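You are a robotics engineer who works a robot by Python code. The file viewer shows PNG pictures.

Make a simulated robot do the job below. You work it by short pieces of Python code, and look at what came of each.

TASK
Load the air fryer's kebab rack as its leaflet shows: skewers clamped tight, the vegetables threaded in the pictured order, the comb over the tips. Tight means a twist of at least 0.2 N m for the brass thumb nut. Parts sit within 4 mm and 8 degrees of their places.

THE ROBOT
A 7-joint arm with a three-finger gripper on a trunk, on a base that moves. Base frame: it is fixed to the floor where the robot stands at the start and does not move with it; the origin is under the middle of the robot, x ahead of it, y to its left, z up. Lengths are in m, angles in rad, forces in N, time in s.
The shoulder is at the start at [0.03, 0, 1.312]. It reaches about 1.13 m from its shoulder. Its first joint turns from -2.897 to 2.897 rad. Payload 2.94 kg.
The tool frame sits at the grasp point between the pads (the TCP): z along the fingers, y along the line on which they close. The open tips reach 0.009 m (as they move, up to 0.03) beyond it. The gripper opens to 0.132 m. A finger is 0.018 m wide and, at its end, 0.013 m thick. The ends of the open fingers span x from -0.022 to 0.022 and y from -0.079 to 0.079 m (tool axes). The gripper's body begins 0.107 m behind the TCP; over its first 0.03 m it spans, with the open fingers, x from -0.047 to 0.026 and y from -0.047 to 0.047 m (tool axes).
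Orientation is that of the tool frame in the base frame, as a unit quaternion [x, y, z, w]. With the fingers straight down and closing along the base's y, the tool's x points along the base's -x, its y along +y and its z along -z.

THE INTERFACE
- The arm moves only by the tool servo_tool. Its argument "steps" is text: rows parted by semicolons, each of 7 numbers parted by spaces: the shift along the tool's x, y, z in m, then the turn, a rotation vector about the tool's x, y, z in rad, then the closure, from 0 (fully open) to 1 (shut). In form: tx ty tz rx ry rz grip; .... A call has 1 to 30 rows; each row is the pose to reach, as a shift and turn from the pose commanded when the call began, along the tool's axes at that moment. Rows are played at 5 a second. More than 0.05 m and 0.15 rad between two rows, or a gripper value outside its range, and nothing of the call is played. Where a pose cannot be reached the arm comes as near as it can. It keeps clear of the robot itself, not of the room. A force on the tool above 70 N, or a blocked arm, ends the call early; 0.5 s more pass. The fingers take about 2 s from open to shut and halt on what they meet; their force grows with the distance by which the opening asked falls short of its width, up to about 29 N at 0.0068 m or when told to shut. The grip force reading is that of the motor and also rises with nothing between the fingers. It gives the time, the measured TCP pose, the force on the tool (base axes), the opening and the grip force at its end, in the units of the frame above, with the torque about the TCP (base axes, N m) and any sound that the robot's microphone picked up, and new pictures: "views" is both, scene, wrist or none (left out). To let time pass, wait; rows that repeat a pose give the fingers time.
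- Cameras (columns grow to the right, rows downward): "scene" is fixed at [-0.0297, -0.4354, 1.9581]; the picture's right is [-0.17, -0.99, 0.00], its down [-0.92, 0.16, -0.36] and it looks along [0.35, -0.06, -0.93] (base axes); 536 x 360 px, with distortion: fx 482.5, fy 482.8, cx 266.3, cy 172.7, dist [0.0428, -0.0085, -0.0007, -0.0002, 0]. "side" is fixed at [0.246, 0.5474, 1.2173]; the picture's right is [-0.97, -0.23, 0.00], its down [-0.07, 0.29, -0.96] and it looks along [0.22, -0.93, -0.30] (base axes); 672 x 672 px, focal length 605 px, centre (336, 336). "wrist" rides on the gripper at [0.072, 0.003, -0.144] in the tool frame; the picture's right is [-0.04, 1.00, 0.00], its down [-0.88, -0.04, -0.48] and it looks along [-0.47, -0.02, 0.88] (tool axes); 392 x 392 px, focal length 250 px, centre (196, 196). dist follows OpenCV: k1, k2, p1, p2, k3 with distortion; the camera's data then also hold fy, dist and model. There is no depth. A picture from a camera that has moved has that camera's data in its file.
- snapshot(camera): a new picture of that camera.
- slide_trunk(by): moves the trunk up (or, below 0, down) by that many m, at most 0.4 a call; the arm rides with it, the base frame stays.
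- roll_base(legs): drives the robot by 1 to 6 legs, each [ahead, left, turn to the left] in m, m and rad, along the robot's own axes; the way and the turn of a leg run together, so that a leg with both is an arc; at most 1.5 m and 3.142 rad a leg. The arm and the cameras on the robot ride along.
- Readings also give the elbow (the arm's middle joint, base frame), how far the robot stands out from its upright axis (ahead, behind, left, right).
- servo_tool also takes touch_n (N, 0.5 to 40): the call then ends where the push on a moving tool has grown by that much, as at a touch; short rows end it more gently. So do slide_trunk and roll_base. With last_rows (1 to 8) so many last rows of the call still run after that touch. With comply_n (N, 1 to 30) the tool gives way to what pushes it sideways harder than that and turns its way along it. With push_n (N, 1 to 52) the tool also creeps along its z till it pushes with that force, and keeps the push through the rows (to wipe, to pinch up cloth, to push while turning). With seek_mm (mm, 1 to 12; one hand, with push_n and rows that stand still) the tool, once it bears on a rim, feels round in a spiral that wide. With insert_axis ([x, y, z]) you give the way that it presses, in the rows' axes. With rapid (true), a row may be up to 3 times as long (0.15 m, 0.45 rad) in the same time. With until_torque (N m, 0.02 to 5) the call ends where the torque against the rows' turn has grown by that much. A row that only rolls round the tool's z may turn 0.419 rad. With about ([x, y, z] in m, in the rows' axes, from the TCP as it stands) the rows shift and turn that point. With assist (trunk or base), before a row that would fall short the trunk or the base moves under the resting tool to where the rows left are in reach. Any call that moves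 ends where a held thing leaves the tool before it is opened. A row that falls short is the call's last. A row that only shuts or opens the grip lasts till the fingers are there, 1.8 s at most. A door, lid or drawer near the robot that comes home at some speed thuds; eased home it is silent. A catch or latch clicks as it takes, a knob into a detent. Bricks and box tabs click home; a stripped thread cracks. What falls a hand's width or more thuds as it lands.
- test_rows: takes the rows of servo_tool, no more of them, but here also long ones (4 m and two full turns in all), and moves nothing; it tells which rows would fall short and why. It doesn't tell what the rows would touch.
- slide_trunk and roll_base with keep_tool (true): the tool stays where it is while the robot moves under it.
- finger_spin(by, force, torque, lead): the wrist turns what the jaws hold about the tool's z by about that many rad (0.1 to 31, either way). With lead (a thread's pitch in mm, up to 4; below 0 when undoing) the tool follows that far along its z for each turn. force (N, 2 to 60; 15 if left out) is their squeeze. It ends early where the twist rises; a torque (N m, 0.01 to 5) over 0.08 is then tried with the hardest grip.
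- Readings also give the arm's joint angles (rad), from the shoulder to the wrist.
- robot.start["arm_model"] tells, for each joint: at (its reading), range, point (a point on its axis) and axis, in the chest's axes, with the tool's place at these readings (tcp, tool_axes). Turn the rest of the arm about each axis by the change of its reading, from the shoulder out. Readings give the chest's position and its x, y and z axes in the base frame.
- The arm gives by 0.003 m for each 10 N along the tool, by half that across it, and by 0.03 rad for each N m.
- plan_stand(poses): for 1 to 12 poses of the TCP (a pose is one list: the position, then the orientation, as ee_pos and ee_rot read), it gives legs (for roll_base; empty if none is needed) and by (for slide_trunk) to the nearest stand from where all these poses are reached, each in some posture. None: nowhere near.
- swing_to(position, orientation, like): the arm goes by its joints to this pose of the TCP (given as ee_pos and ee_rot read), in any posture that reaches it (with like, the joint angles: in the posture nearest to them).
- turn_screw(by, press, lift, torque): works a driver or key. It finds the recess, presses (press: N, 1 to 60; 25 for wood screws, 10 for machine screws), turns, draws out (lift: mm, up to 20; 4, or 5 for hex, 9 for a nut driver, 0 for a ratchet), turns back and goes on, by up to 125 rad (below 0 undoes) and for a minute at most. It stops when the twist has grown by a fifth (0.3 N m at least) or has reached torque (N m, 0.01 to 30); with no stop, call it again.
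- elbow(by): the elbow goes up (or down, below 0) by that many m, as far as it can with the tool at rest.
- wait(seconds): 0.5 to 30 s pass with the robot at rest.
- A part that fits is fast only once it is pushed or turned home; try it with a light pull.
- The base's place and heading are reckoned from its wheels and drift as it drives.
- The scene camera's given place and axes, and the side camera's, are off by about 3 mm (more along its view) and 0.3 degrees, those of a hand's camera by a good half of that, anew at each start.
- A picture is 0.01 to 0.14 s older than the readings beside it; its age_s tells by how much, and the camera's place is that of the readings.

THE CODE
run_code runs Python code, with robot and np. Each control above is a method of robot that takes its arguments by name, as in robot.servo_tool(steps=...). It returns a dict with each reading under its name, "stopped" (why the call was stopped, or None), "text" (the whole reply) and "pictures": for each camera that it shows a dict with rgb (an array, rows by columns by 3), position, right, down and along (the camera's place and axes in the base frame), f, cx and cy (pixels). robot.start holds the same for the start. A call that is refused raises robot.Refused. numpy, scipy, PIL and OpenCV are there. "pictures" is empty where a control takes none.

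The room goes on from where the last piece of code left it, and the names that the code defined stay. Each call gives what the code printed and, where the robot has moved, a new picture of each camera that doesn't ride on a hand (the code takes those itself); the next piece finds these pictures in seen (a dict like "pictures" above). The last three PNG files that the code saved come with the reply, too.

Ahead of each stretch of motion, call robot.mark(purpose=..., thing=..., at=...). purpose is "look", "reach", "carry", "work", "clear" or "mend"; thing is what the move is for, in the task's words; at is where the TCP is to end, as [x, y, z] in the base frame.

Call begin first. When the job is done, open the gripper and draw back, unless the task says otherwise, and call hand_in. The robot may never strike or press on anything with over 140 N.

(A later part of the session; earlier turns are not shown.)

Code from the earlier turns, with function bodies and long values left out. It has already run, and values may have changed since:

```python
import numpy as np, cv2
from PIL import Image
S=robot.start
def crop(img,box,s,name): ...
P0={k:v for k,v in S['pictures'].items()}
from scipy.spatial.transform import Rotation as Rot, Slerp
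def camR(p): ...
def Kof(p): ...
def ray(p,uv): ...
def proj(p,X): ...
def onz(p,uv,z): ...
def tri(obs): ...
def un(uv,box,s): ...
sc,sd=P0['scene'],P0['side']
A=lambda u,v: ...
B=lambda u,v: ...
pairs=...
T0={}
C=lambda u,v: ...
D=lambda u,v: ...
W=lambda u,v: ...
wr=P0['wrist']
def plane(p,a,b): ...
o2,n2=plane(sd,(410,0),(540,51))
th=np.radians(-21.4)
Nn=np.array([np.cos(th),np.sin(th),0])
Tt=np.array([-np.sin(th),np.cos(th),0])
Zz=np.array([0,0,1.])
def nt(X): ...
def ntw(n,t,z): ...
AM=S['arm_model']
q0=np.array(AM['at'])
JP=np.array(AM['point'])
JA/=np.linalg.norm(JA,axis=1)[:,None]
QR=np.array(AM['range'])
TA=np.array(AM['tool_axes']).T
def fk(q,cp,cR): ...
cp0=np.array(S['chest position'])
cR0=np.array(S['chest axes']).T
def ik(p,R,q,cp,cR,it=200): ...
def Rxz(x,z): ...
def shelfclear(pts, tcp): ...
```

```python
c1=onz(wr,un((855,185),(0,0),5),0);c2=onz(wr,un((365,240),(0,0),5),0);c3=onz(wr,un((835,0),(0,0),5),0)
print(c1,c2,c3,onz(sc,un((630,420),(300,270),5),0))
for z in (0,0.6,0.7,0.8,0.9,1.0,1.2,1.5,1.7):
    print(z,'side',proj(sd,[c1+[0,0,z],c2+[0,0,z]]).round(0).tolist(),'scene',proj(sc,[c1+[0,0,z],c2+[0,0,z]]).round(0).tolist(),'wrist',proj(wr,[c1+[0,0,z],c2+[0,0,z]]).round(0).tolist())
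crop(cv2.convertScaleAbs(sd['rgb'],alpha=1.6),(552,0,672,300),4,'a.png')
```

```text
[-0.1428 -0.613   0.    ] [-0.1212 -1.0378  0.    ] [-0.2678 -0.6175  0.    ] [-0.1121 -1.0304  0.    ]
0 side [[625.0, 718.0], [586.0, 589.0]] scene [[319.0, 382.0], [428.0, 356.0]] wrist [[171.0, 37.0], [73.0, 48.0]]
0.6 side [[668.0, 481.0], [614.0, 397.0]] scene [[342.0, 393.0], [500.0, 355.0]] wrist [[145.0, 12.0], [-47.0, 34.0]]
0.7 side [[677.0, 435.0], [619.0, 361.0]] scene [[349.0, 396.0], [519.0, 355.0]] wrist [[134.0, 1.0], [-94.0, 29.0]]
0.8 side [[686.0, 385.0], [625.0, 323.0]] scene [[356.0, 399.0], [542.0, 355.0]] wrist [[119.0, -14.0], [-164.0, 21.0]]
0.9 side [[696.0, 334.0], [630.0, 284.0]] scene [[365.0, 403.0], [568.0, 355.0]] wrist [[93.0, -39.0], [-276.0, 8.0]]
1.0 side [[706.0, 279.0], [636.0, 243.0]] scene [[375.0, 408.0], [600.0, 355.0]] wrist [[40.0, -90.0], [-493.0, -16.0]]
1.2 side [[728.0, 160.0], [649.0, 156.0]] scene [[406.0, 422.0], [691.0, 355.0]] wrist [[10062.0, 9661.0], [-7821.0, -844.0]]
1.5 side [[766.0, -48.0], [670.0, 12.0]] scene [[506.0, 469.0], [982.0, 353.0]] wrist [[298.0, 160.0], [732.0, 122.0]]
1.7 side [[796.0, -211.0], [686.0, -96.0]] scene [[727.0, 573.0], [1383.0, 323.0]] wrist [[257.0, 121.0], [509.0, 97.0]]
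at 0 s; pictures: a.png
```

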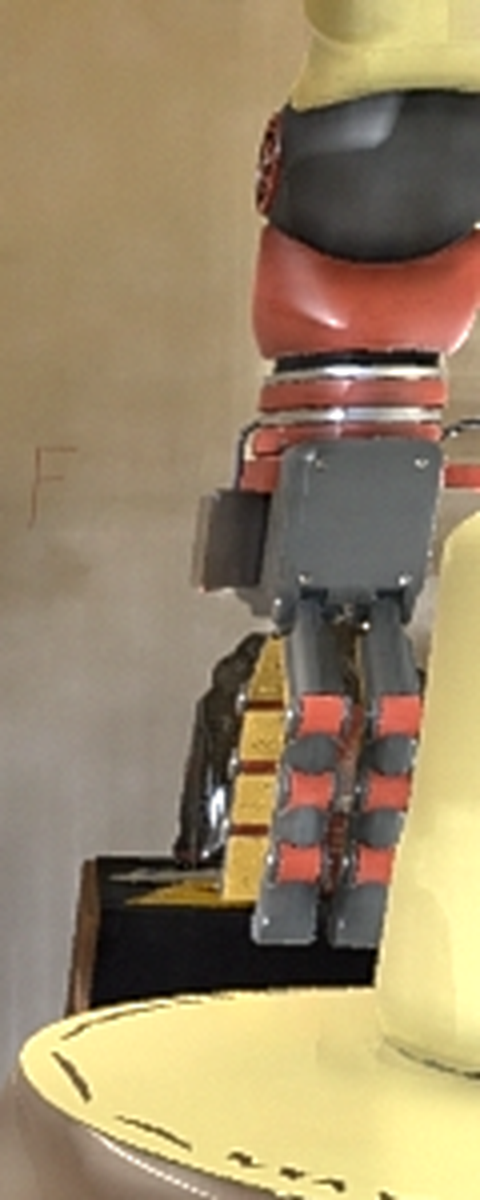

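```python
ST=S
def upd(r,show=True):
    global ST
    ST=r
    if show:
        R=Rot.from_quat(r['ee_rot']).as_matrix()
        print('t',r['time_s'],'stop',r['stopped'],'ntz',nt(r['ee_pos']),'F',r['force'],'T',r['ft_torque'],'w',r['width'],'gf',r['grasp_force'],'\n  q',r['joint angles'],'elbow',nt(r['elbow']),'chest z',r['chest position'][2], {k:v for k,v in r.items() if 'sound' in k or 'mean' in k})
    return r
robot.mark(purpose='reach',thing='first skewer',at=[0.45,-0.10,1.0])
r=upd(robot.slide_trunk(by=-0.30,keep_tool=True));print(r['text'])
```

```text
t 6.0 stop None ntz [ 0.2119 -0.4655  1.1036] F [-0.3, -0.9, 0.2] T [-0.03, 0.03, 0.01] w 0.1323 gf 0.0 
  q [1.578, -0.014, 0.291, 1.564, 0.0, 1.302, -1.578] elbow [ 0.0657 -0.08    1.4441] chest z 1.0145 {}
time_s: 6.0
ee_pos: [0.0274, -0.5107, 1.1036]
ee_rot: [0.0, 1.0, 0.001, -0.001]
force: [-0.3, -0.9, 0.2]
ft_torque: [-0.03, 0.03, 0.01]
width: 0.1323
grasp_force: 0.0
joint angles: [1.578, -0.014, 0.291, 1.564, 0.0, 1.302, -1.578]
elbow: [0.032, -0.0985, 1.4441]
trunk travel left (down, up): [-0.076, 0.464]
robot x, y, heading: [0.0004, 0.0013, -0.002]
stands out: [0.27, 0.27, 0.27, 0.598]
chest position: [0.0002, -0.0019, 1.0145]
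chest axes: [[1.0, 0.0, -0.0005], [0.0, 1.0, 0.0022], [0.0005, -0.0022, 1.0]]
at 6 s; pictures: scene, side
```

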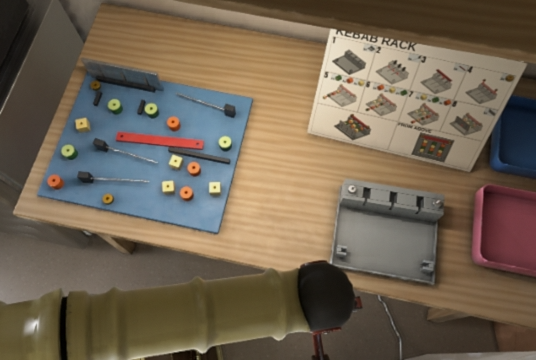

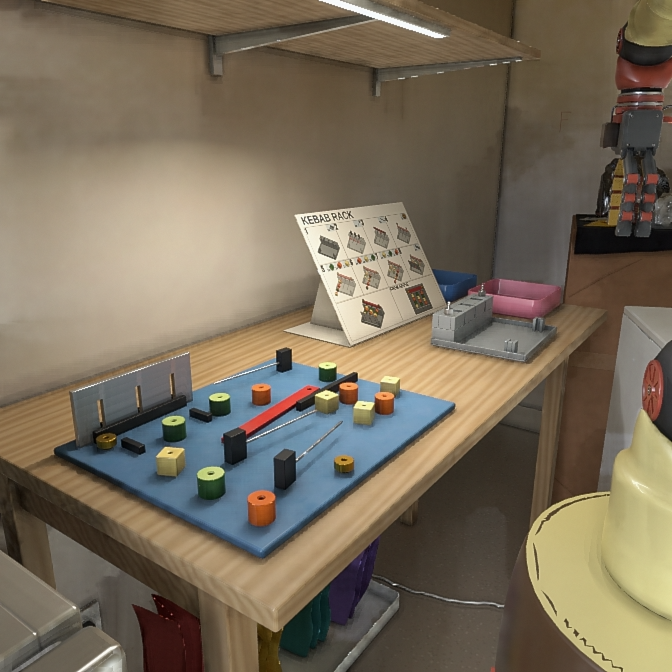

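```python
d=-0.18*Tt
r=upd(robot.roll_base(legs=[[float(d[0]),float(d[1]),0.0]],keep_tool=True));print(r['text'])
```

```text
t 10.6 stop None ntz [ 0.2089 -0.4668  1.103 ] F [-1.4, 0.2, -0.4] T [0.0, -0.03, -0.01] w 0.1323 gf 0.1 
  q [1.391, -0.396, 0.321, 1.929, 0.0, 1.288, -1.391] elbow [-0.0048 -0.1182  1.4471] chest z 1.0145 {}
time_s: 10.6
ee_pos: [0.0242, -0.5108, 1.103]
ee_rot: [0.001, 1.0, 0.001, -0.001]
force: [-1.4, 0.2, -0.4]
ft_torque: [0.0, -0.03, -0.01]
width: 0.1323
grasp_force: 0.1
joint angles: [1.391, -0.396, 0.321, 1.929, 0.0, 1.288, -1.391]
elbow: [-0.0476, -0.1083, 1.4471]
trunk travel left (down, up): [-0.079, 0.461]
robot x, y, heading: [-0.067, -0.175, -0.005]
stands out: [0.27, 0.294, 0.273, 0.43]
chest position: [-0.0656, -0.1691, 1.0145]
chest axes: [[1.0, -0.0026, -0.0008], [0.0026, 1.0, 0.0003], [0.0008, -0.0003, 1.0]]
at 11 s; pictures: scene, side
```

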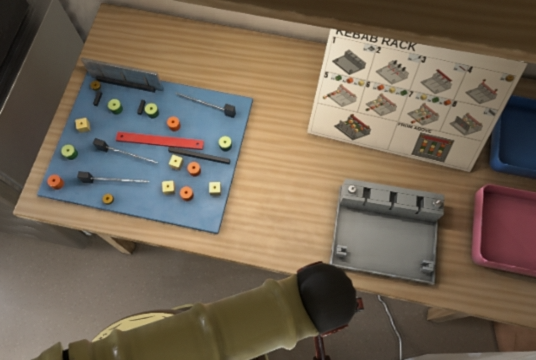

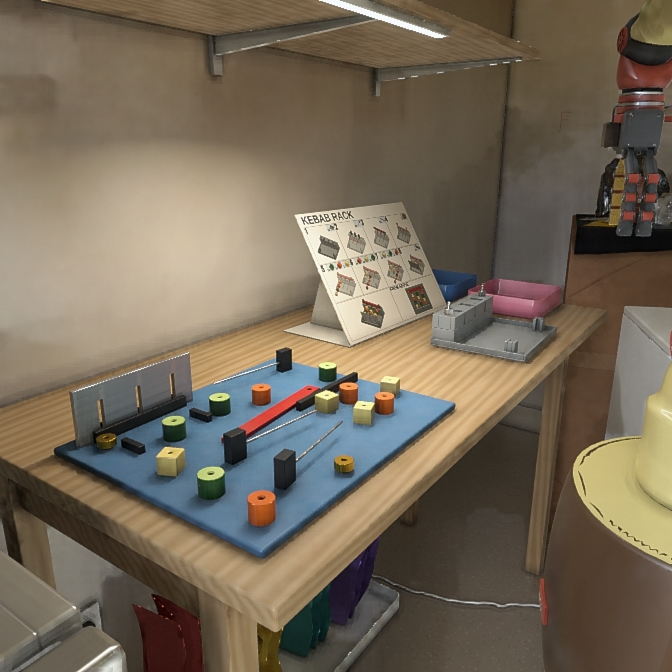

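```python
from scipy.interpolate import CubicSpline, PchipInterpolator
def pose(r=None):
    r=r or ST
    return np.array(r['ee_pos'],float),Rot.from_quat(r['ee_rot']).as_matrix()
def chest(r=None):
    r=r or ST
    return np.array(r['chest position']),np.array(r['chest axes']).T
GR=0.0
def plan(wps,vmax=0.045,wmax=0.135,g=None,gspan=(0,1),nmin=2,start=None,ease=True):
    """wps: list of (p,R or None). smooth curve through them -> list of (p,R,g)"""
    p0,R0=start or pose()
    P=[p0]+[np.array(w[0],float) for w in wps]
    Rs=[R0]+[w[1] for w in wps]
    s=[0]
    for i in range(1,len(P)): s.append(s[-1]+max(np.linalg.norm(P[i]-P[i-1]),1e-4))
    s=np.array(s)/s[-1]
    ks=[i for i in range(len(P)) if Rs[i] is not None]
    if ks[-1]!=len(P)-1: Rs[-1]=Rs[ks[-1]];ks.append(len(P)-1)
    sl=Slerp(s[ks],Rot.from_matrix([Rs[i] for i in ks]))
    Pn=np.array([nt(x) for x in P])
    f=PchipInterpolator(s,Pn) if len(P)>2 else (lambda u:Pn[0]+np.outer(u,Pn[1]-Pn[0]))
    u=np.linspace(0,1,801);pp=f(u);rr=sl(u)
    dt=np.maximum(np.linalg.norm(np.diff(pp,axis=0),axis=1)/vmax,(rr[1:]*rr[:-1].inv()).magnitude()/wmax)
    c=np.r_[0,np.cumsum(dt+1e-9)]
    L=c[-1]
    if ease and L>2.5:
        n=int(np.ceil(L+1.3)); w=np.ones(n);w[0]=0.5;w[-1]=0.35;w[-2]=0.85
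    else:
        n=max(nmin,int(np.ceil(L)));w=np.ones(n)
    cs=np.cumsum(w)/w.sum()*L
    uu=np.clip(np.interp(cs,c,u),0,1);pp=f(uu);rr=sl(uu).as_matrix()
    out=[]
    for i in range(n):
        gg=GR if g is None else GR+(g-GR)*np.clip(((i+1)/n-gspan[0])/max(gspan[1]-gspan[0],1e-6),0,1)
        out.append((ntw(*pp[i]),rr[i],gg))
    return out
def rows(path,ref=None):
    p0,R0=ref or pose()
    L=[]
    for p,R,g in path:
        d=R0.T@(p-p0);rv=Rot.from_matrix(R0.T@R).as_rotvec()
        L.append(' '.join('%.5f'%v for v in np.r_[d,rv])+' %.4f'%g)
    return ';'.join(L)
def check(path,q=None):
    cp,cR=chest();q=np.array(q if q is not None else ST['joint angles']);m=9;Q=[];emax=0
    for p,R,g in path:
        q,e=ik(p,R,q,cp,cR);f=fk(q,cp,cR);m=min(m,shelfclear(f[2],f[0]));Q.append(q);emax=max(emax,e)
    Q=np.array(Q);print('rows',len(path),'shelf',round(m,3),'ikerr',round(emax,4),'qend',Q[-1].round(2),'maxdq',np.abs(np.diff(Q,axis=0)).max(0).round(2) if len(Q)>1 else '')
    return Q
PICS=[]
def snap(cam='wrist',tag=''):
    p=robot.snapshot(camera=cam)['pictures'][cam];p=dict(p);p['tag']=tag;p['pose']=pose();p['width']=ST['width'];p['cam']=cam
    PICS.append(p);return p
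def run(path,ref=None,**kw):
    global GR
    r=robot.servo_tool(steps=rows(path,ref),**kw);GR=path[-1][2];upd(r)
    p,R=pose();print('  miss(ntz mm)',(nt(p-path[-1][0])*1000).round(1),'rot',Rot.from_matrix(R@path[-1][1].T).as_rotvec().round(4))
    extra=[l for l in r['text'].split('\n') if l.split(':')[0] not in S.keys()]
    if extra:print('  ',extra)
    return r
def show(p,name='a.png',s=2.5,box=None,marks=None,gain=1.0):
    img=p['rgb'] if gain==1 else cv2.convertScaleAbs(p['rgb'],alpha=gain)
    box=box or (0,0,img.shape[1],img.shape[0]);x0,y0,x1,y1=box
    im=np.array(Image.fromarray(img[y0:y1,x0:x1]).resize((int((x1-x0)*s),int((y1-y0)*s)),Image.BICUBIC))
    if marks is not None:
        for u,v in proj(p,marks):
            cv2.drawMarker(im,(int(round((u+.5-x0)*s-.5)),int(round((v+.5-y0)*s-.5))),(255,0,255),cv2.MARKER_CROSS,9,1)
    Image.fromarray(im).save(name)
H={}
for k,(a,b) in {'h1':((263,622),(735,373)),'h2':((343,463),(585,306)),'h3':((1001,296),(732,59))}.items():
    X,e=tri([(sc,A(*a)),(sd,B(*b))]);H[k]=X;print(k,nt(X),e)
print('tip2',nt(onz(sc,A(637,563),0.847)))
Rs1=Rxz(-Tt,-Zz)
path=plan([(ntw(0.39,-0.33,1.06),None),(ntw(0.47,-0.12,1.01),Rs1)],g=0.65)
check(path);print(robot.test_rows(steps=rows(path))['text'])
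```

```text
h1 [0.4461 0.1019 0.869 ] [0.0022296885532803123, 0.00222968855328042]
h2 [0.5348 0.0928 0.869 ] [0.003446608539922077, 0.003446608539921938]
h3 [ 0.6944 -0.2017  0.8682] [0.005001080394511162, 0.005001080394511254]
tip2 [ 0.5178 -0.0583  0.847 ]
rows 12 shelf 0.146 ikerr 0.0 qend [ 0.27 -0.15  0.42  1.81  0.    1.07 -1.47] maxdq [0.12 0.02 0.01 0.01 0.   0.02 0.02]
every row is in reach
at 11 s; pictures: scene, side
```

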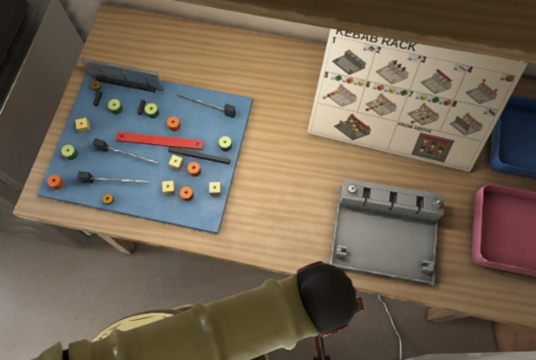

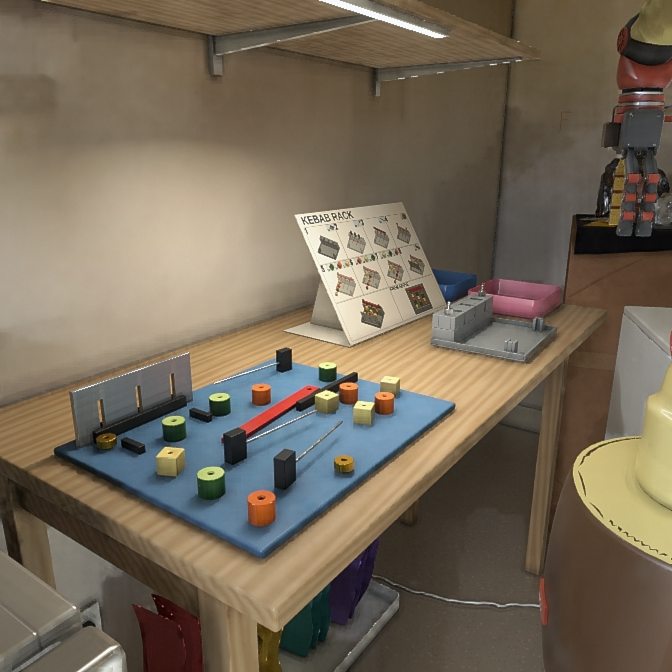

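```python
pA=snap('wrist','start2')
robot.mark(purpose='reach',thing='first skewer',at=ntw(0.446,0.102,0.885).tolist())
r=run(path)
pB=snap('wrist','mat1');show(pB,'a.png',3)
s=snap('side');show(s,'b.png',4,(280,130,500,380))
```

```text
t 14.1 stop None ntz [ 0.4717 -0.1208  1.0108] F [0.4, -0.6, -0.3] T [-0.01, 0.02, 0.0] w 0.046 gf 0.0 
  q [0.258, -0.159, 0.417, 1.813, -0.003, 1.068, -1.454] elbow [ 0.0889 -0.1644  1.4414] chest z 1.0142 {}
  miss(ntz mm) [ 1.7 -0.8  0.8] rot [-0.0023  0.0033 -0.0019]
   ["joints allow a turn about the tool's z of: [4.363, -1.396]"]
at 14 s; pictures: scene, side, a.png, b.png
```

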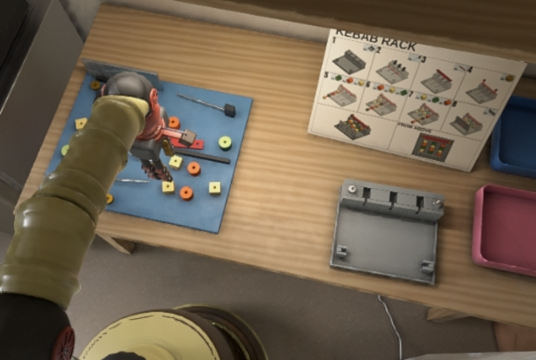

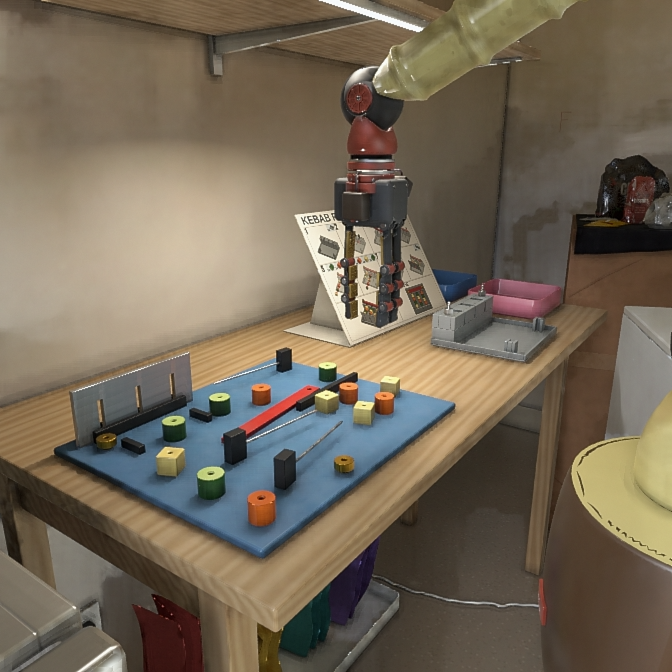

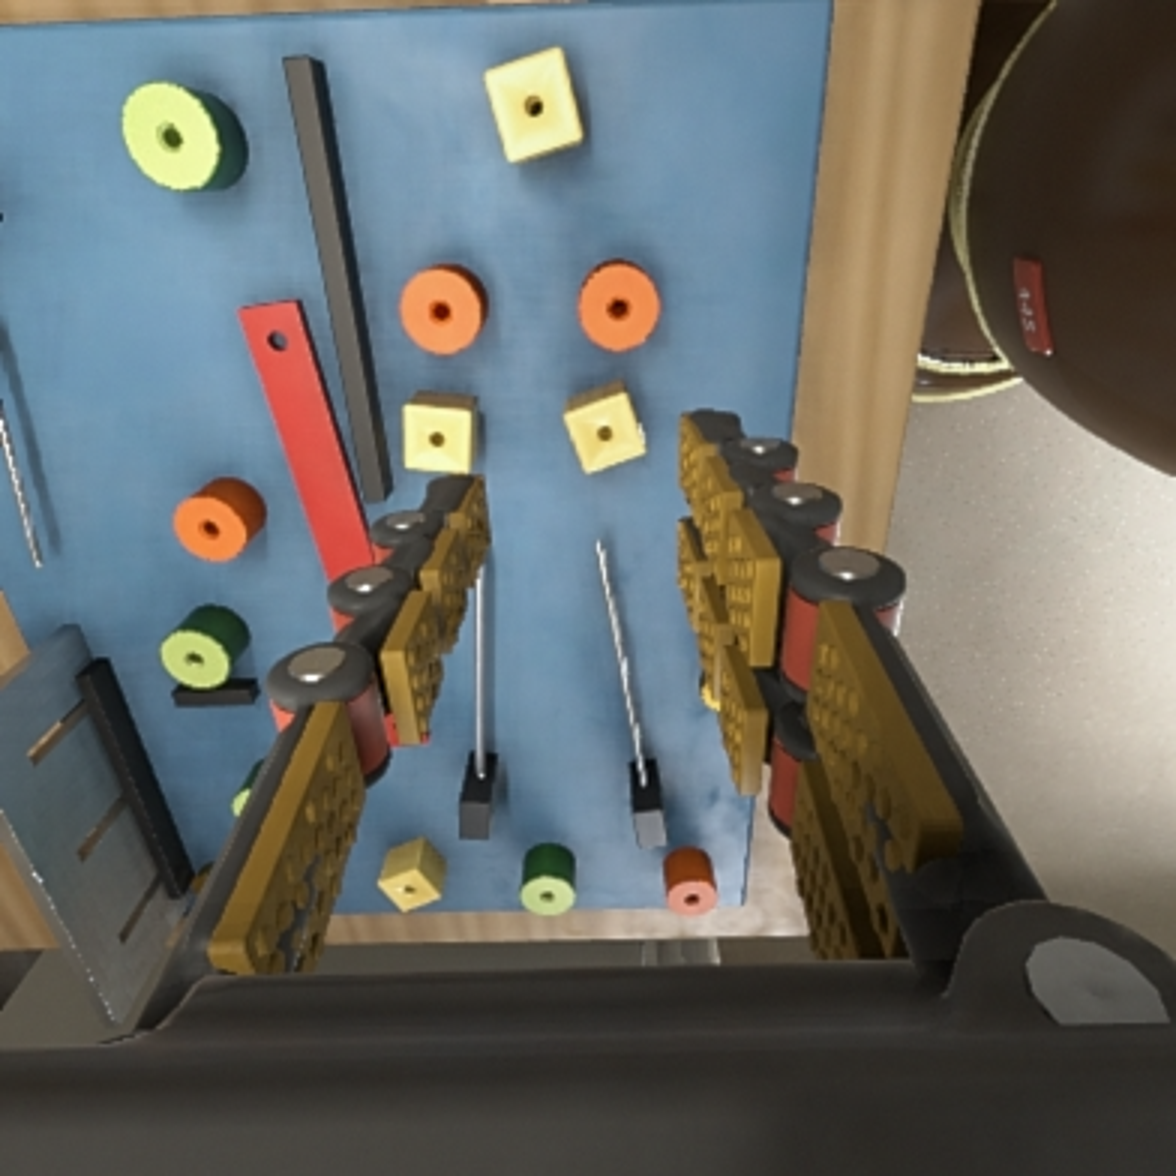

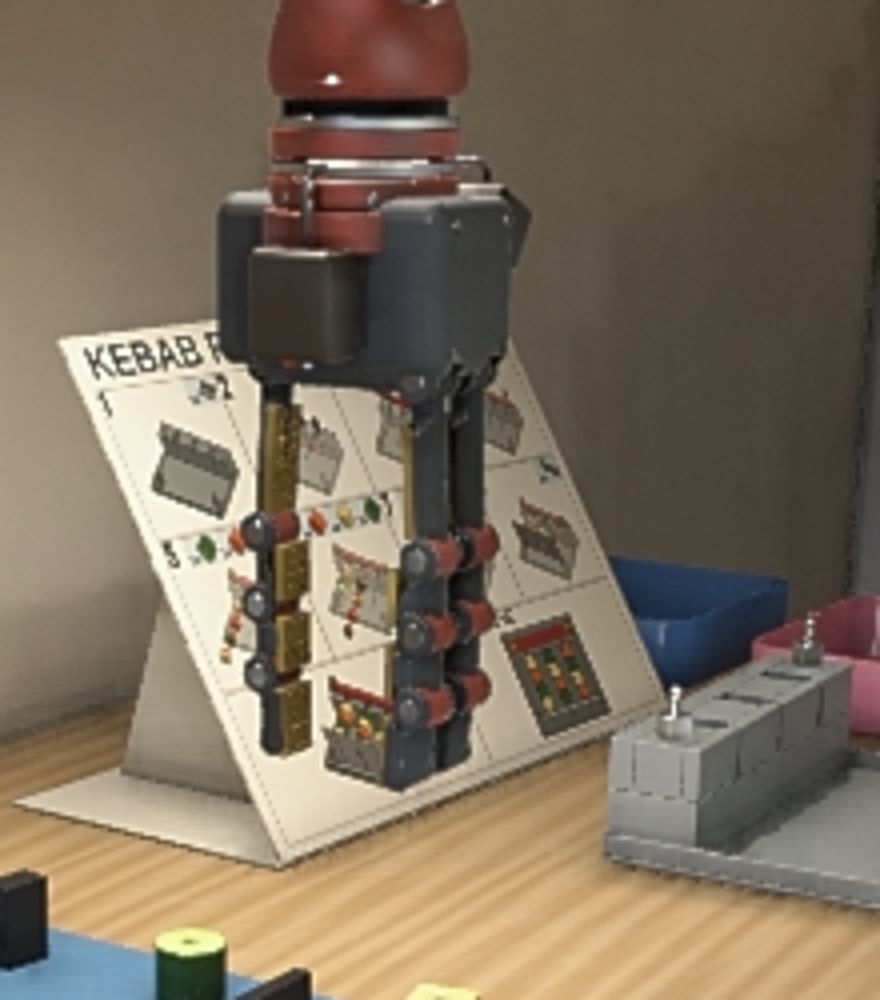

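```python
def toolray(p,uv):
    o,d=ray(p,uv);tp,R=p['pose'];return R.T@(o-tp),R.T@d
def toolpl(p,uv,ax,val):
    o,d=toolray(p,uv);return o+d*(val-o[ax])/d[ax]
U3=lambda u,v:un((u,v),(0,0),3)
print('thumb tip',toolpl(pB,U3(485,477),0,0.009),toolpl(pB,U3(485,477),1,-0.023))
print('finger tip',toolpl(pB,U3(681,416),0,0.022),toolpl(pB,U3(681,416),1,0.023))
print('finger2 tip',toolpl(pB,U3(679,521),0,-0.004),toolpl(pB,U3(679,521),1,0.023))
for p in (pA,pB):
    tp,R=p['pose'];print(R.T@(p['position']-tp),(R.T@camR(p).T).T.round(4).tolist())
wB=dict(y_4=(534,106),g_4=(172,136),o_3=(441,311),o_4=(619,307),y_2=(437,439),y_3=(604,433),o_2=(210,527),g_3=(195,657),y_left=(408,889),g_left=(547,896),o_nearleft=(691,899),barhole_R=(277,340),tip1=(599,541))
for k,uv in wB.items():
    X=onz(pB,U3(*uv),T0[k][2]);a,b=pairs[k]
    print(k,nt(X),(nt(X-T0[k])*1000).round(1),'tri w/side',nt(tri([(pB,U3(*uv)),(sd,B(*b))])[0]))
show(pB,'a.png',10,(140,165,250,310))
```

```text
thumb tip [ 0.009  -0.0258  0.0335] [ 0.015  -0.023   0.0165]
finger tip [0.022  0.0226 0.0347] [0.0209 0.023  0.0388]
finger2 tip [-0.004   0.0222  0.0319] [-0.0072  0.023   0.0393]
[ 0.0712  0.0019 -0.1438] [[-0.0423, 0.9991, 0.0001], [-0.8789, -0.0372, -0.4755], [-0.475, -0.0203, 0.8797]]
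[ 0.0714  0.0032 -0.1428] [[-0.0413, 0.9991, 0.0037], [-0.8797, -0.0345, -0.4742], [-0.4738, -0.0229, 0.8804]]
y_4 [ 0.4866 -0.2171  0.8556] [ 3.4 -3.8  0. ] tri w/side [ 0.487  -0.217   0.8545]
g_4 [ 0.6102 -0.2137  0.8567] [ 4.9 -4.3  0. ] tri w/side [ 0.6111 -0.2137  0.8554]
o_3 [ 0.5264 -0.1538  0.8569] [ 3.8 -2.9  0. ] tri w/side [ 0.5268 -0.1535  0.8562]
o_4 [ 0.4596 -0.1522  0.8561] [ 3.  -2.5  0. ] tri w/side [ 0.4599 -0.152   0.8555]
y_2 [ 0.5352 -0.1042  0.8546] [ 4.4 -2.2  0. ] tri w/side [ 0.5353 -0.1041  0.854 ]
y_3 [ 0.4668 -0.1038  0.8546] [ 3.7 -2.1  0. ] tri w/side [ 0.4668 -0.1036  0.854 ]
o_2 [ 0.6379 -0.0704  0.857 ] [ 5.2 -3.5  0. ] tri w/side [ 0.6386 -0.07    0.8559]
g_3 [ 0.6642 -0.0043  0.8563] [ 5.8 -2.7  0. ] tri w/side [ 0.6644 -0.004   0.8556]
y_left [0.5892 0.1605 0.8539] [7. 1. 0.] tri w/side [0.5881 0.159  0.8543]
g_left [0.5092 0.1692 0.8543] [5.  3.2 0. ] tri w/side [0.5083 0.1668 0.8555]
o_nearleft [0.4255 0.1753 0.8542] [3.8 4.  0. ] tri w/side [0.4251 0.1727 0.8557]
barhole_R [ 0.5983 -0.1431  0.8377] [ 4.8 -3.8  0. ] tri w/side [ 0.5987 -0.143   0.8363]
tip1 [ 0.4707 -0.0518  0.8462] [2.2 0.6 0. ] tri w/side [ 0.4708 -0.052   0.8469]
at 14 s; pictures: a.png
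```

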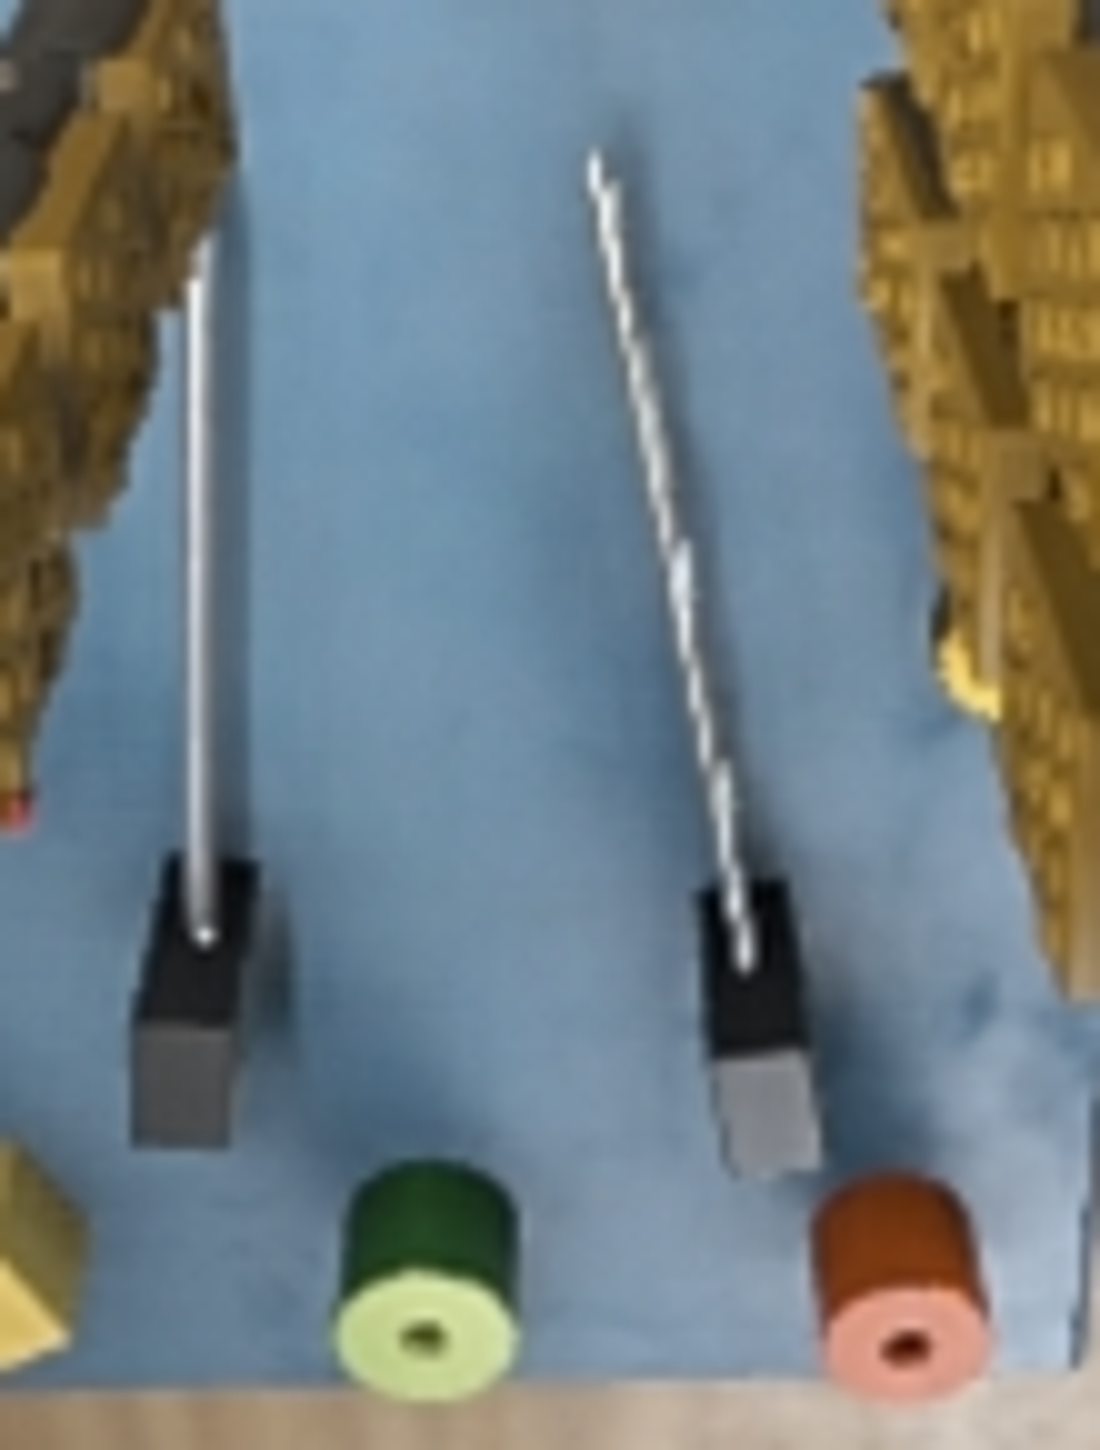

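```python
bx=(140,165)
h=onz(pB,un((767,1110),bx,10),0.869);a=onz(pB,un((745,965),bx,10),0.8475);b=onz(pB,un((592,152),bx,10),0.8475)
dr=(b-a)/np.linalg.norm(b-a);print(nt(h),nt(a),nt(b),np.linalg.norm(b-a),np.degrees(np.arctan2(dr@Tt,dr@Nn)))
for uv in [(712,1058),(806,1050),(822,1165),(728,1172)]:print(nt(onz(pB,un(uv,bx,10),0.869)))
for uv in [(700,890),(787,882)]:print(nt(onz(pB,un(uv,bx,10),0.829)))
Rk=Rxz(dr,-Zz)
path=plan([(ntw(0.455,0.04,0.97),None),(np.r_[h[:2],0.925],Rk)],g=0.72)
check(path);r=run(path)
pC=snap('wrist','sk1hover');show(pC,'a.png',3,marks=[h,a,b])
s=snap('side');show(s,'b.png',5,(200,340,380,520))
```

```text
[0.4502 0.1022 0.869 ] [0.4522 0.0922 0.8475] [ 0.4715 -0.0528  0.8475] 0.14624195262011844 -82.43672258645073
[0.4586 0.0909 0.869 ]
[0.4442 0.0898 0.869 ]
[0.4416 0.1144 0.869 ]
[0.4565 0.1154 0.869 ]
[0.4586 0.0924 0.829 ]
[0.444  0.0912 0.829 ]
rows 7 shelf 0.154 ikerr 0.0 qend [-0.2   0.02  0.49  1.73  0.    0.91 -1.14] maxdq [0.09 0.04 0.02 0.02 0.   0.04 0.07]
t 16.7 stop None ntz [0.4488 0.1048 0.9276] F [0.0, 0.0, 0.9] T [-0.04, 0.03, 0.0] w 0.0372 gf 0.1 
  q [-0.208, 0.009, 0.485, 1.73, -0.002, 0.909, -1.122] elbow [ 0.1491 -0.0941  1.4143] chest z 1.0141 {}
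  miss(ntz mm) [-1.4  2.6  2.6] rot [-0.0019 -0.004   0.0005]
   ["joints allow a turn about the tool's z of: [4.014, -1.745]"]
at 17 s; pictures: scene, side, a.png, b.png
```

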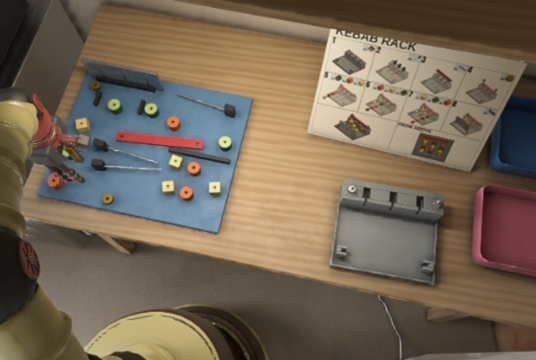

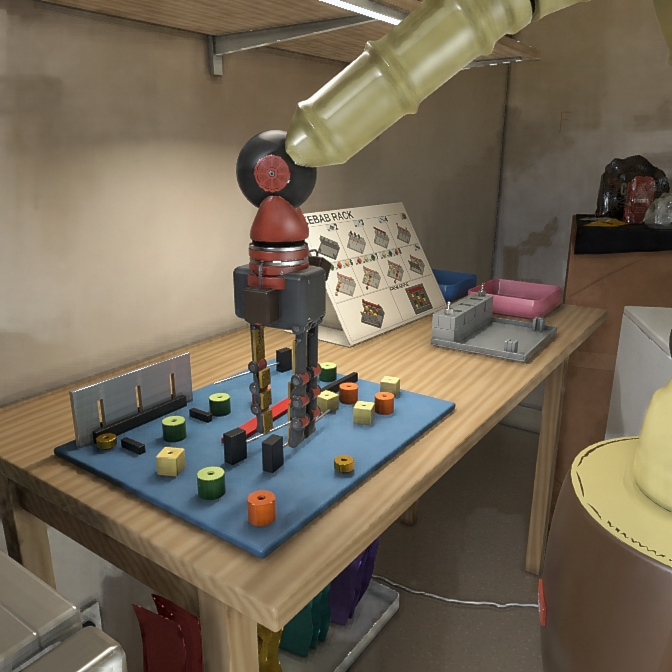

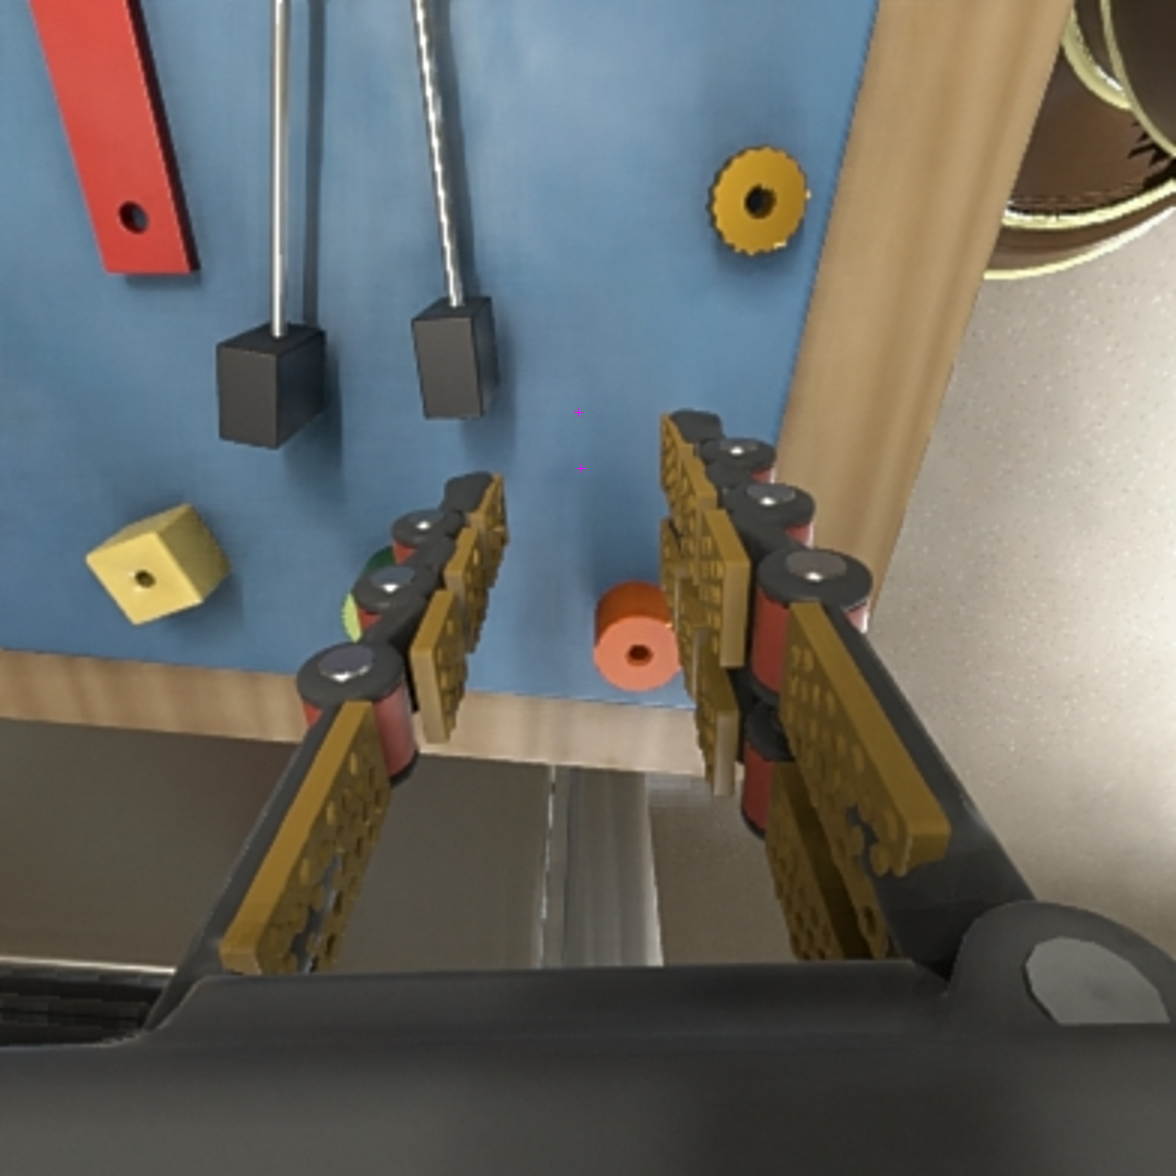

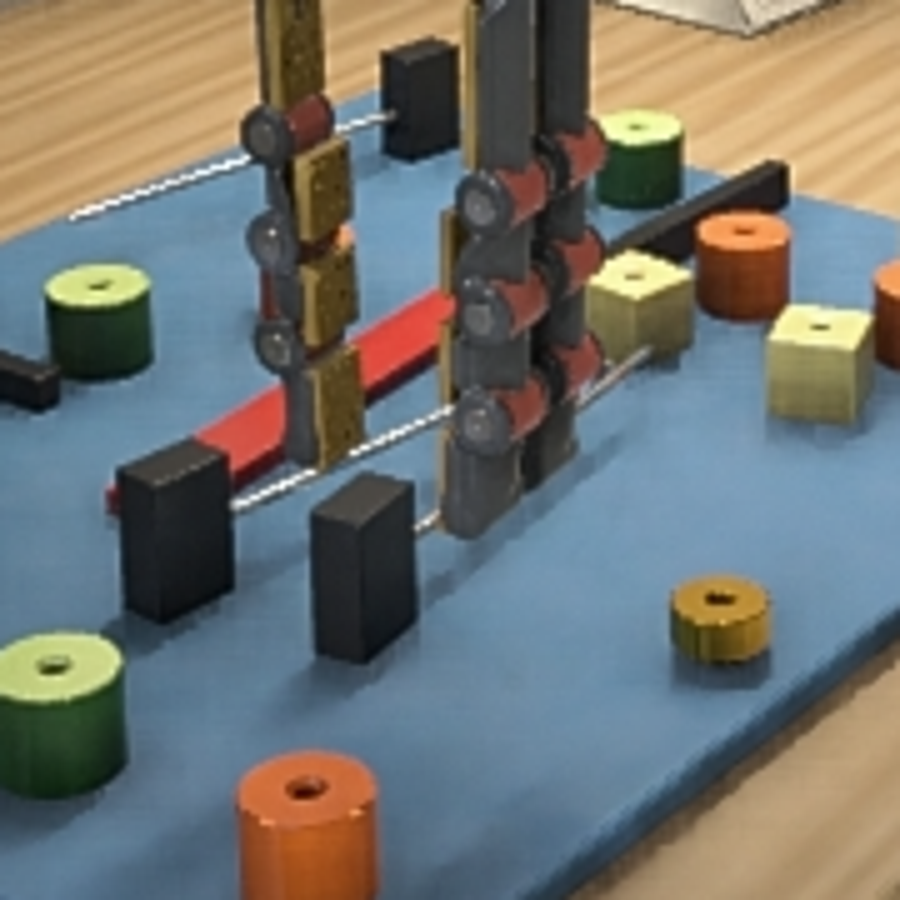

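```python
for p in (pA,pB,pC):
    tp,R=p['pose'];print(R.T@(p['position']-tp),(R.T@camR(p).T).T.round(4).tolist())
cp,cR=chest();f=fk(np.array(ST['joint angles']),cp,cR);print('fk',nt(f[0]),nt(ST['ee_pos']))
s2=snap('side')
d=np.abs(s2['rgb'].astype(int)-sd['rgb'].astype(int)).max(2).clip(0,255).astype(np.uint8)
Image.fromarray(np.clip(d[300:580,30:600].astype(int)*3,0,255).astype(np.uint8)).resize((1140,560)).save('b.png')
pC=snap('wrist','sk1hover');show(pC,'a.png',8,(60,0,190,160),gain=1.5)
```

```text
[ 0.0712  0.0019 -0.1438] [[-0.0423, 0.9991, 0.0001], [-0.8789, -0.0372, -0.4755], [-0.475, -0.0203, 0.8797]]
[ 0.0714  0.0032 -0.1428] [[-0.0413, 0.9991, 0.0037], [-0.8797, -0.0345, -0.4742], [-0.4738, -0.0229, 0.8804]]
[ 0.0725  0.0043 -0.1428] [[-0.0446, 0.999, -0.0015], [-0.8793, -0.04, -0.4747], [-0.4742, -0.0198, 0.8802]]
fk [0.4484 0.108  0.928 ] [0.4488 0.1048 0.9276]
at 17 s; pictures: b.png, a.png
```

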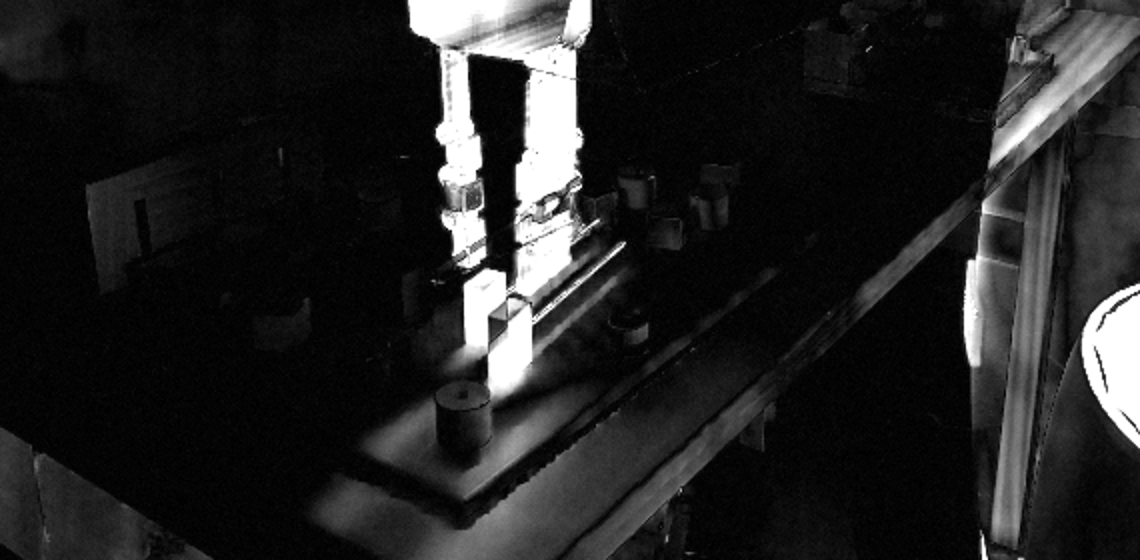

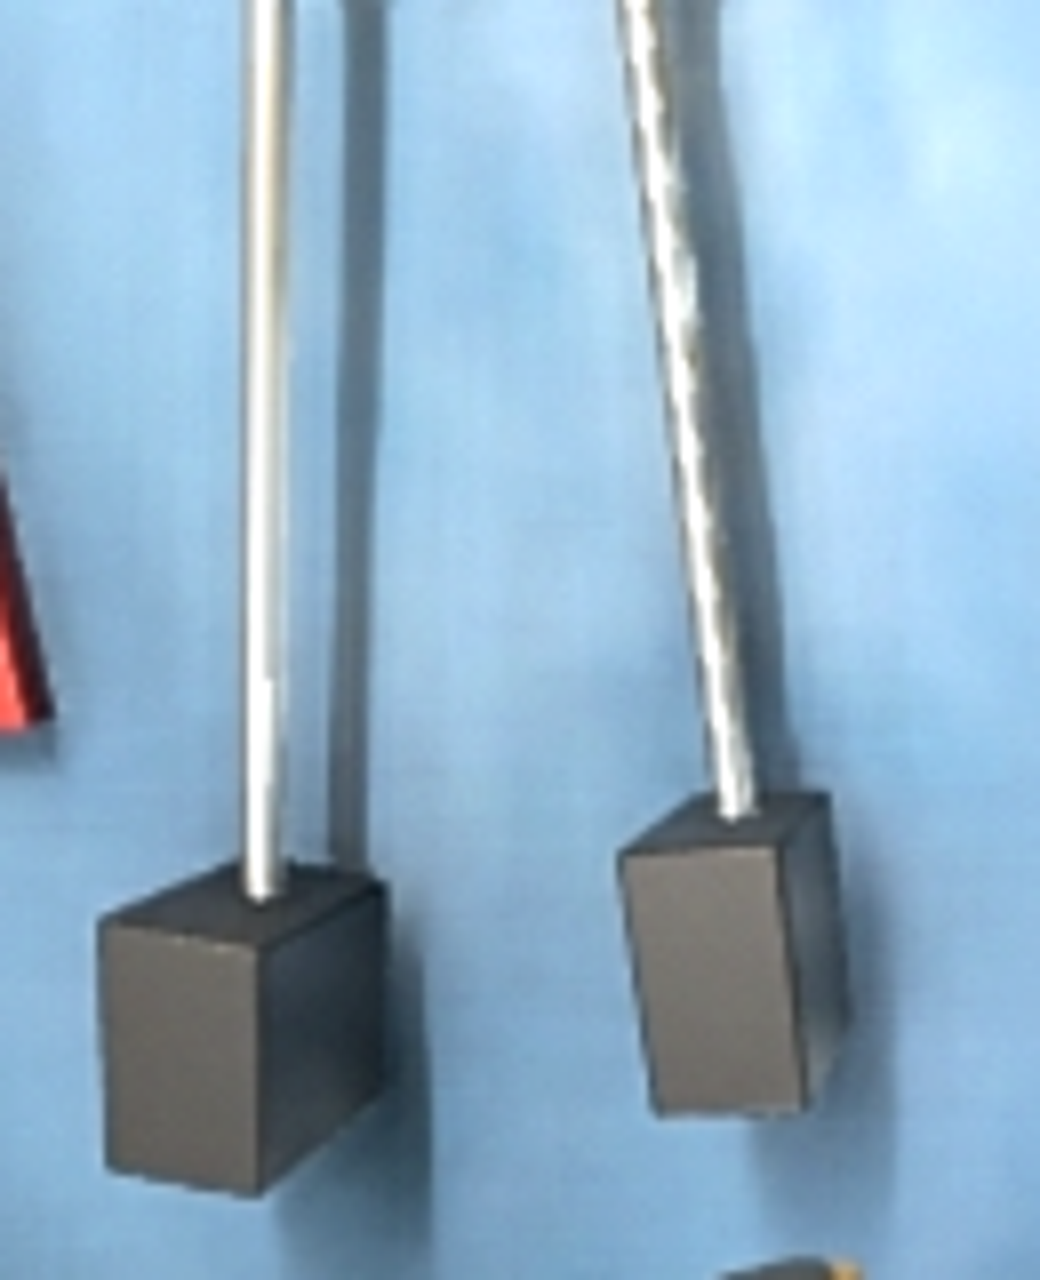

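```python
E=lambda u,v:un((u,v),(60,0),8);F=lambda u,v:un((u,v),(140,165),10)
for nm,c,b in [('h2 fl',(99,918),(133,1018)),('h2 fr',(258,945),(234,1025)),('h2 br',(259,1195),(229,1146)),('h2 bl',(107,1168),(131,1143)),('h2 bot fr',(387,880),(258,862)),('rod root',(262,900),(204,940))]:
    X,e=tri([(pC,E(*c)),(pB,F(*b))]);print(nm,nt(X),np.round(e,4))
for nm,c,b in [('y_left',(144,578),(408,889)),('o_nl',(639,653),(691,899))]:
    X,e=tri([(pC,U3(*c)),(pB,U3(*b))]);print(nm,nt(X),np.round(e,4))
cs=np.array([onz(pC,E(*uv),0.869) for uv in [(619,855),(776,846),(806,1112),(653,1114)]])
print([nt(c) for c in cs],np.linalg.norm(cs-np.roll(cs,1,0),axis=1))
a=onz(pC,E(738,818),0.8475);b=onz(pC,E(637,5),0.8475);dr=(b-a)/np.linalg.norm(b-a);print(nt(a),np.degrees(np.arctan2(dr@Tt,dr@Nn)))
h=cs.mean(0);print(nt(h))
print('rod dia',np.linalg.norm(onz(pC,E(245,500),0.8475)-onz(pC,E(288,500),0.8475)))
```

```text
h2 fl [0.5459 0.0763 0.8718] [0. 0.]
h2 fr [0.5306 0.0773 0.8729] [0. 0.]
h2 br [0.5338 0.1028 0.8722] [0.0003 0.0003]
h2 bl [0.5489 0.1013 0.8725] [0.0004 0.0004]
h2 bot fr [0.5305 0.0775 0.8355] [0.0006 0.0006]
rod root [0.5372 0.0769 0.8543] [0.0003 0.0003]
y_left [0.5872 0.1557 0.8576] [0.0005 0.0005]
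o_nl [0.4259 0.1677 0.8605] [0.0005 0.0005]
[array([0.4966, 0.0666, 0.869 ]), array([0.4816, 0.0644, 0.869 ]), array([0.4782, 0.09  , 0.869 ]), array([0.4937, 0.0916, 0.869 ])] [0.0252 0.0152 0.0258 0.0156]
[0.4886 0.0654 0.8475] -82.23688098012427
[0.4875 0.0782 0.869 ]
rod dia 0.004239741429318812
at 17 s; pictures: none, as the robot has not moved
```

```python
WP=[P0['wrist'].copy()];WP[0]['pose']=pose(S);WP+= [pA,pB,pC]
def mount():
    L={}
    for p in WP+[q for q in PICS if q['cam']=='wrist']: L[tuple(p['position'])]=p
    L=list(L.values())
    M=Rot.from_matrix([p['pose'][1].T@camR(p).T for p in L]).mean().as_matrix()
    m=np.mean([p['pose'][1].T@(p['position']-p['pose'][0]) for p in L],0)
    return M,m
MM,mm=mount()
def ctcp(p):
    R=Rot.from_matrix(camR(p).T).as_matrix()@MM.T;return p['position']-R@mm,R
for p,tg in ((pB,ntw(0.47,-0.12,1.01)),(pC,ntw(0.4502,0.1022,0.925))):print('cam tcp miss',nt(ctcp(p)[0]-tg)*1000,'ee miss',nt(p['pose'][0]-tg)*1000)
cs=np.array([onz(pC,E(*uv),0.871) for uv in [(619,855),(776,846),(806,1112),(653,1114)]]);h=cs.mean(0);print(nt(h))
Rk=Rxz(dr,-Zz)
robot.mark(purpose='reach',thing='first skewer',at=[float(h[0]),float(h[1]),0.893])
ref=ctcp(pC)
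path=plan([(np.r_[h[:2],0.915]+0.004*(-Nn+Tt),Rk),(np.r_[h[:2],0.893],Rk)],vmax=0.02,g=0.78,gspan=(0.5,1),start=ref)
r=run(path,ref=ref)
pD=snap('wrist','sk1pre');show(pD,'a.png',8,(130,100,260,220),gain=1.3)
print('cam tcp miss',nt(ctcp(pD)[0]-path[-1][0])*1000,Rot.from_matrix(ctcp(pD)[1]@Rk.T).as_rotvec())
s=snap('side');show(s,'b.png',8,(220,390,330,490))
```

```text
cam tcp miss [ 1.7309 -0.2054  0.4543] ee miss [ 1.7041 -0.8157  0.8   ]
cam tcp miss [-2.9194  1.9468  2.2814] ee miss [-1.3906  2.5844  2.6   ]
[0.4872 0.0777 0.871 ]
t 18.2 stop None ntz [0.4903 0.0771 0.8944] F [0.0, -0.4, -0.3] T [0.0, -0.02, 0.02] w 0.0286 gf 0.0 
  q [-0.122, 0.082, 0.508, 1.688, -0.002, 0.855, -1.211] elbow [ 0.1813 -0.0889  1.4036] chest z 1.0141 {}
  miss(ntz mm) [ 3.1 -0.6  1.4] rot [-0.0019 -0.004  -0.003 ]
   ["joints allow a turn about the tool's z of: [4.189, -1.745]"]
cam tcp miss [1.0975 0.2192 0.5765] [-0.0004 -0.0034 -0.0034]
at 18 s; pictures: scene, side, a.png, b.png
```

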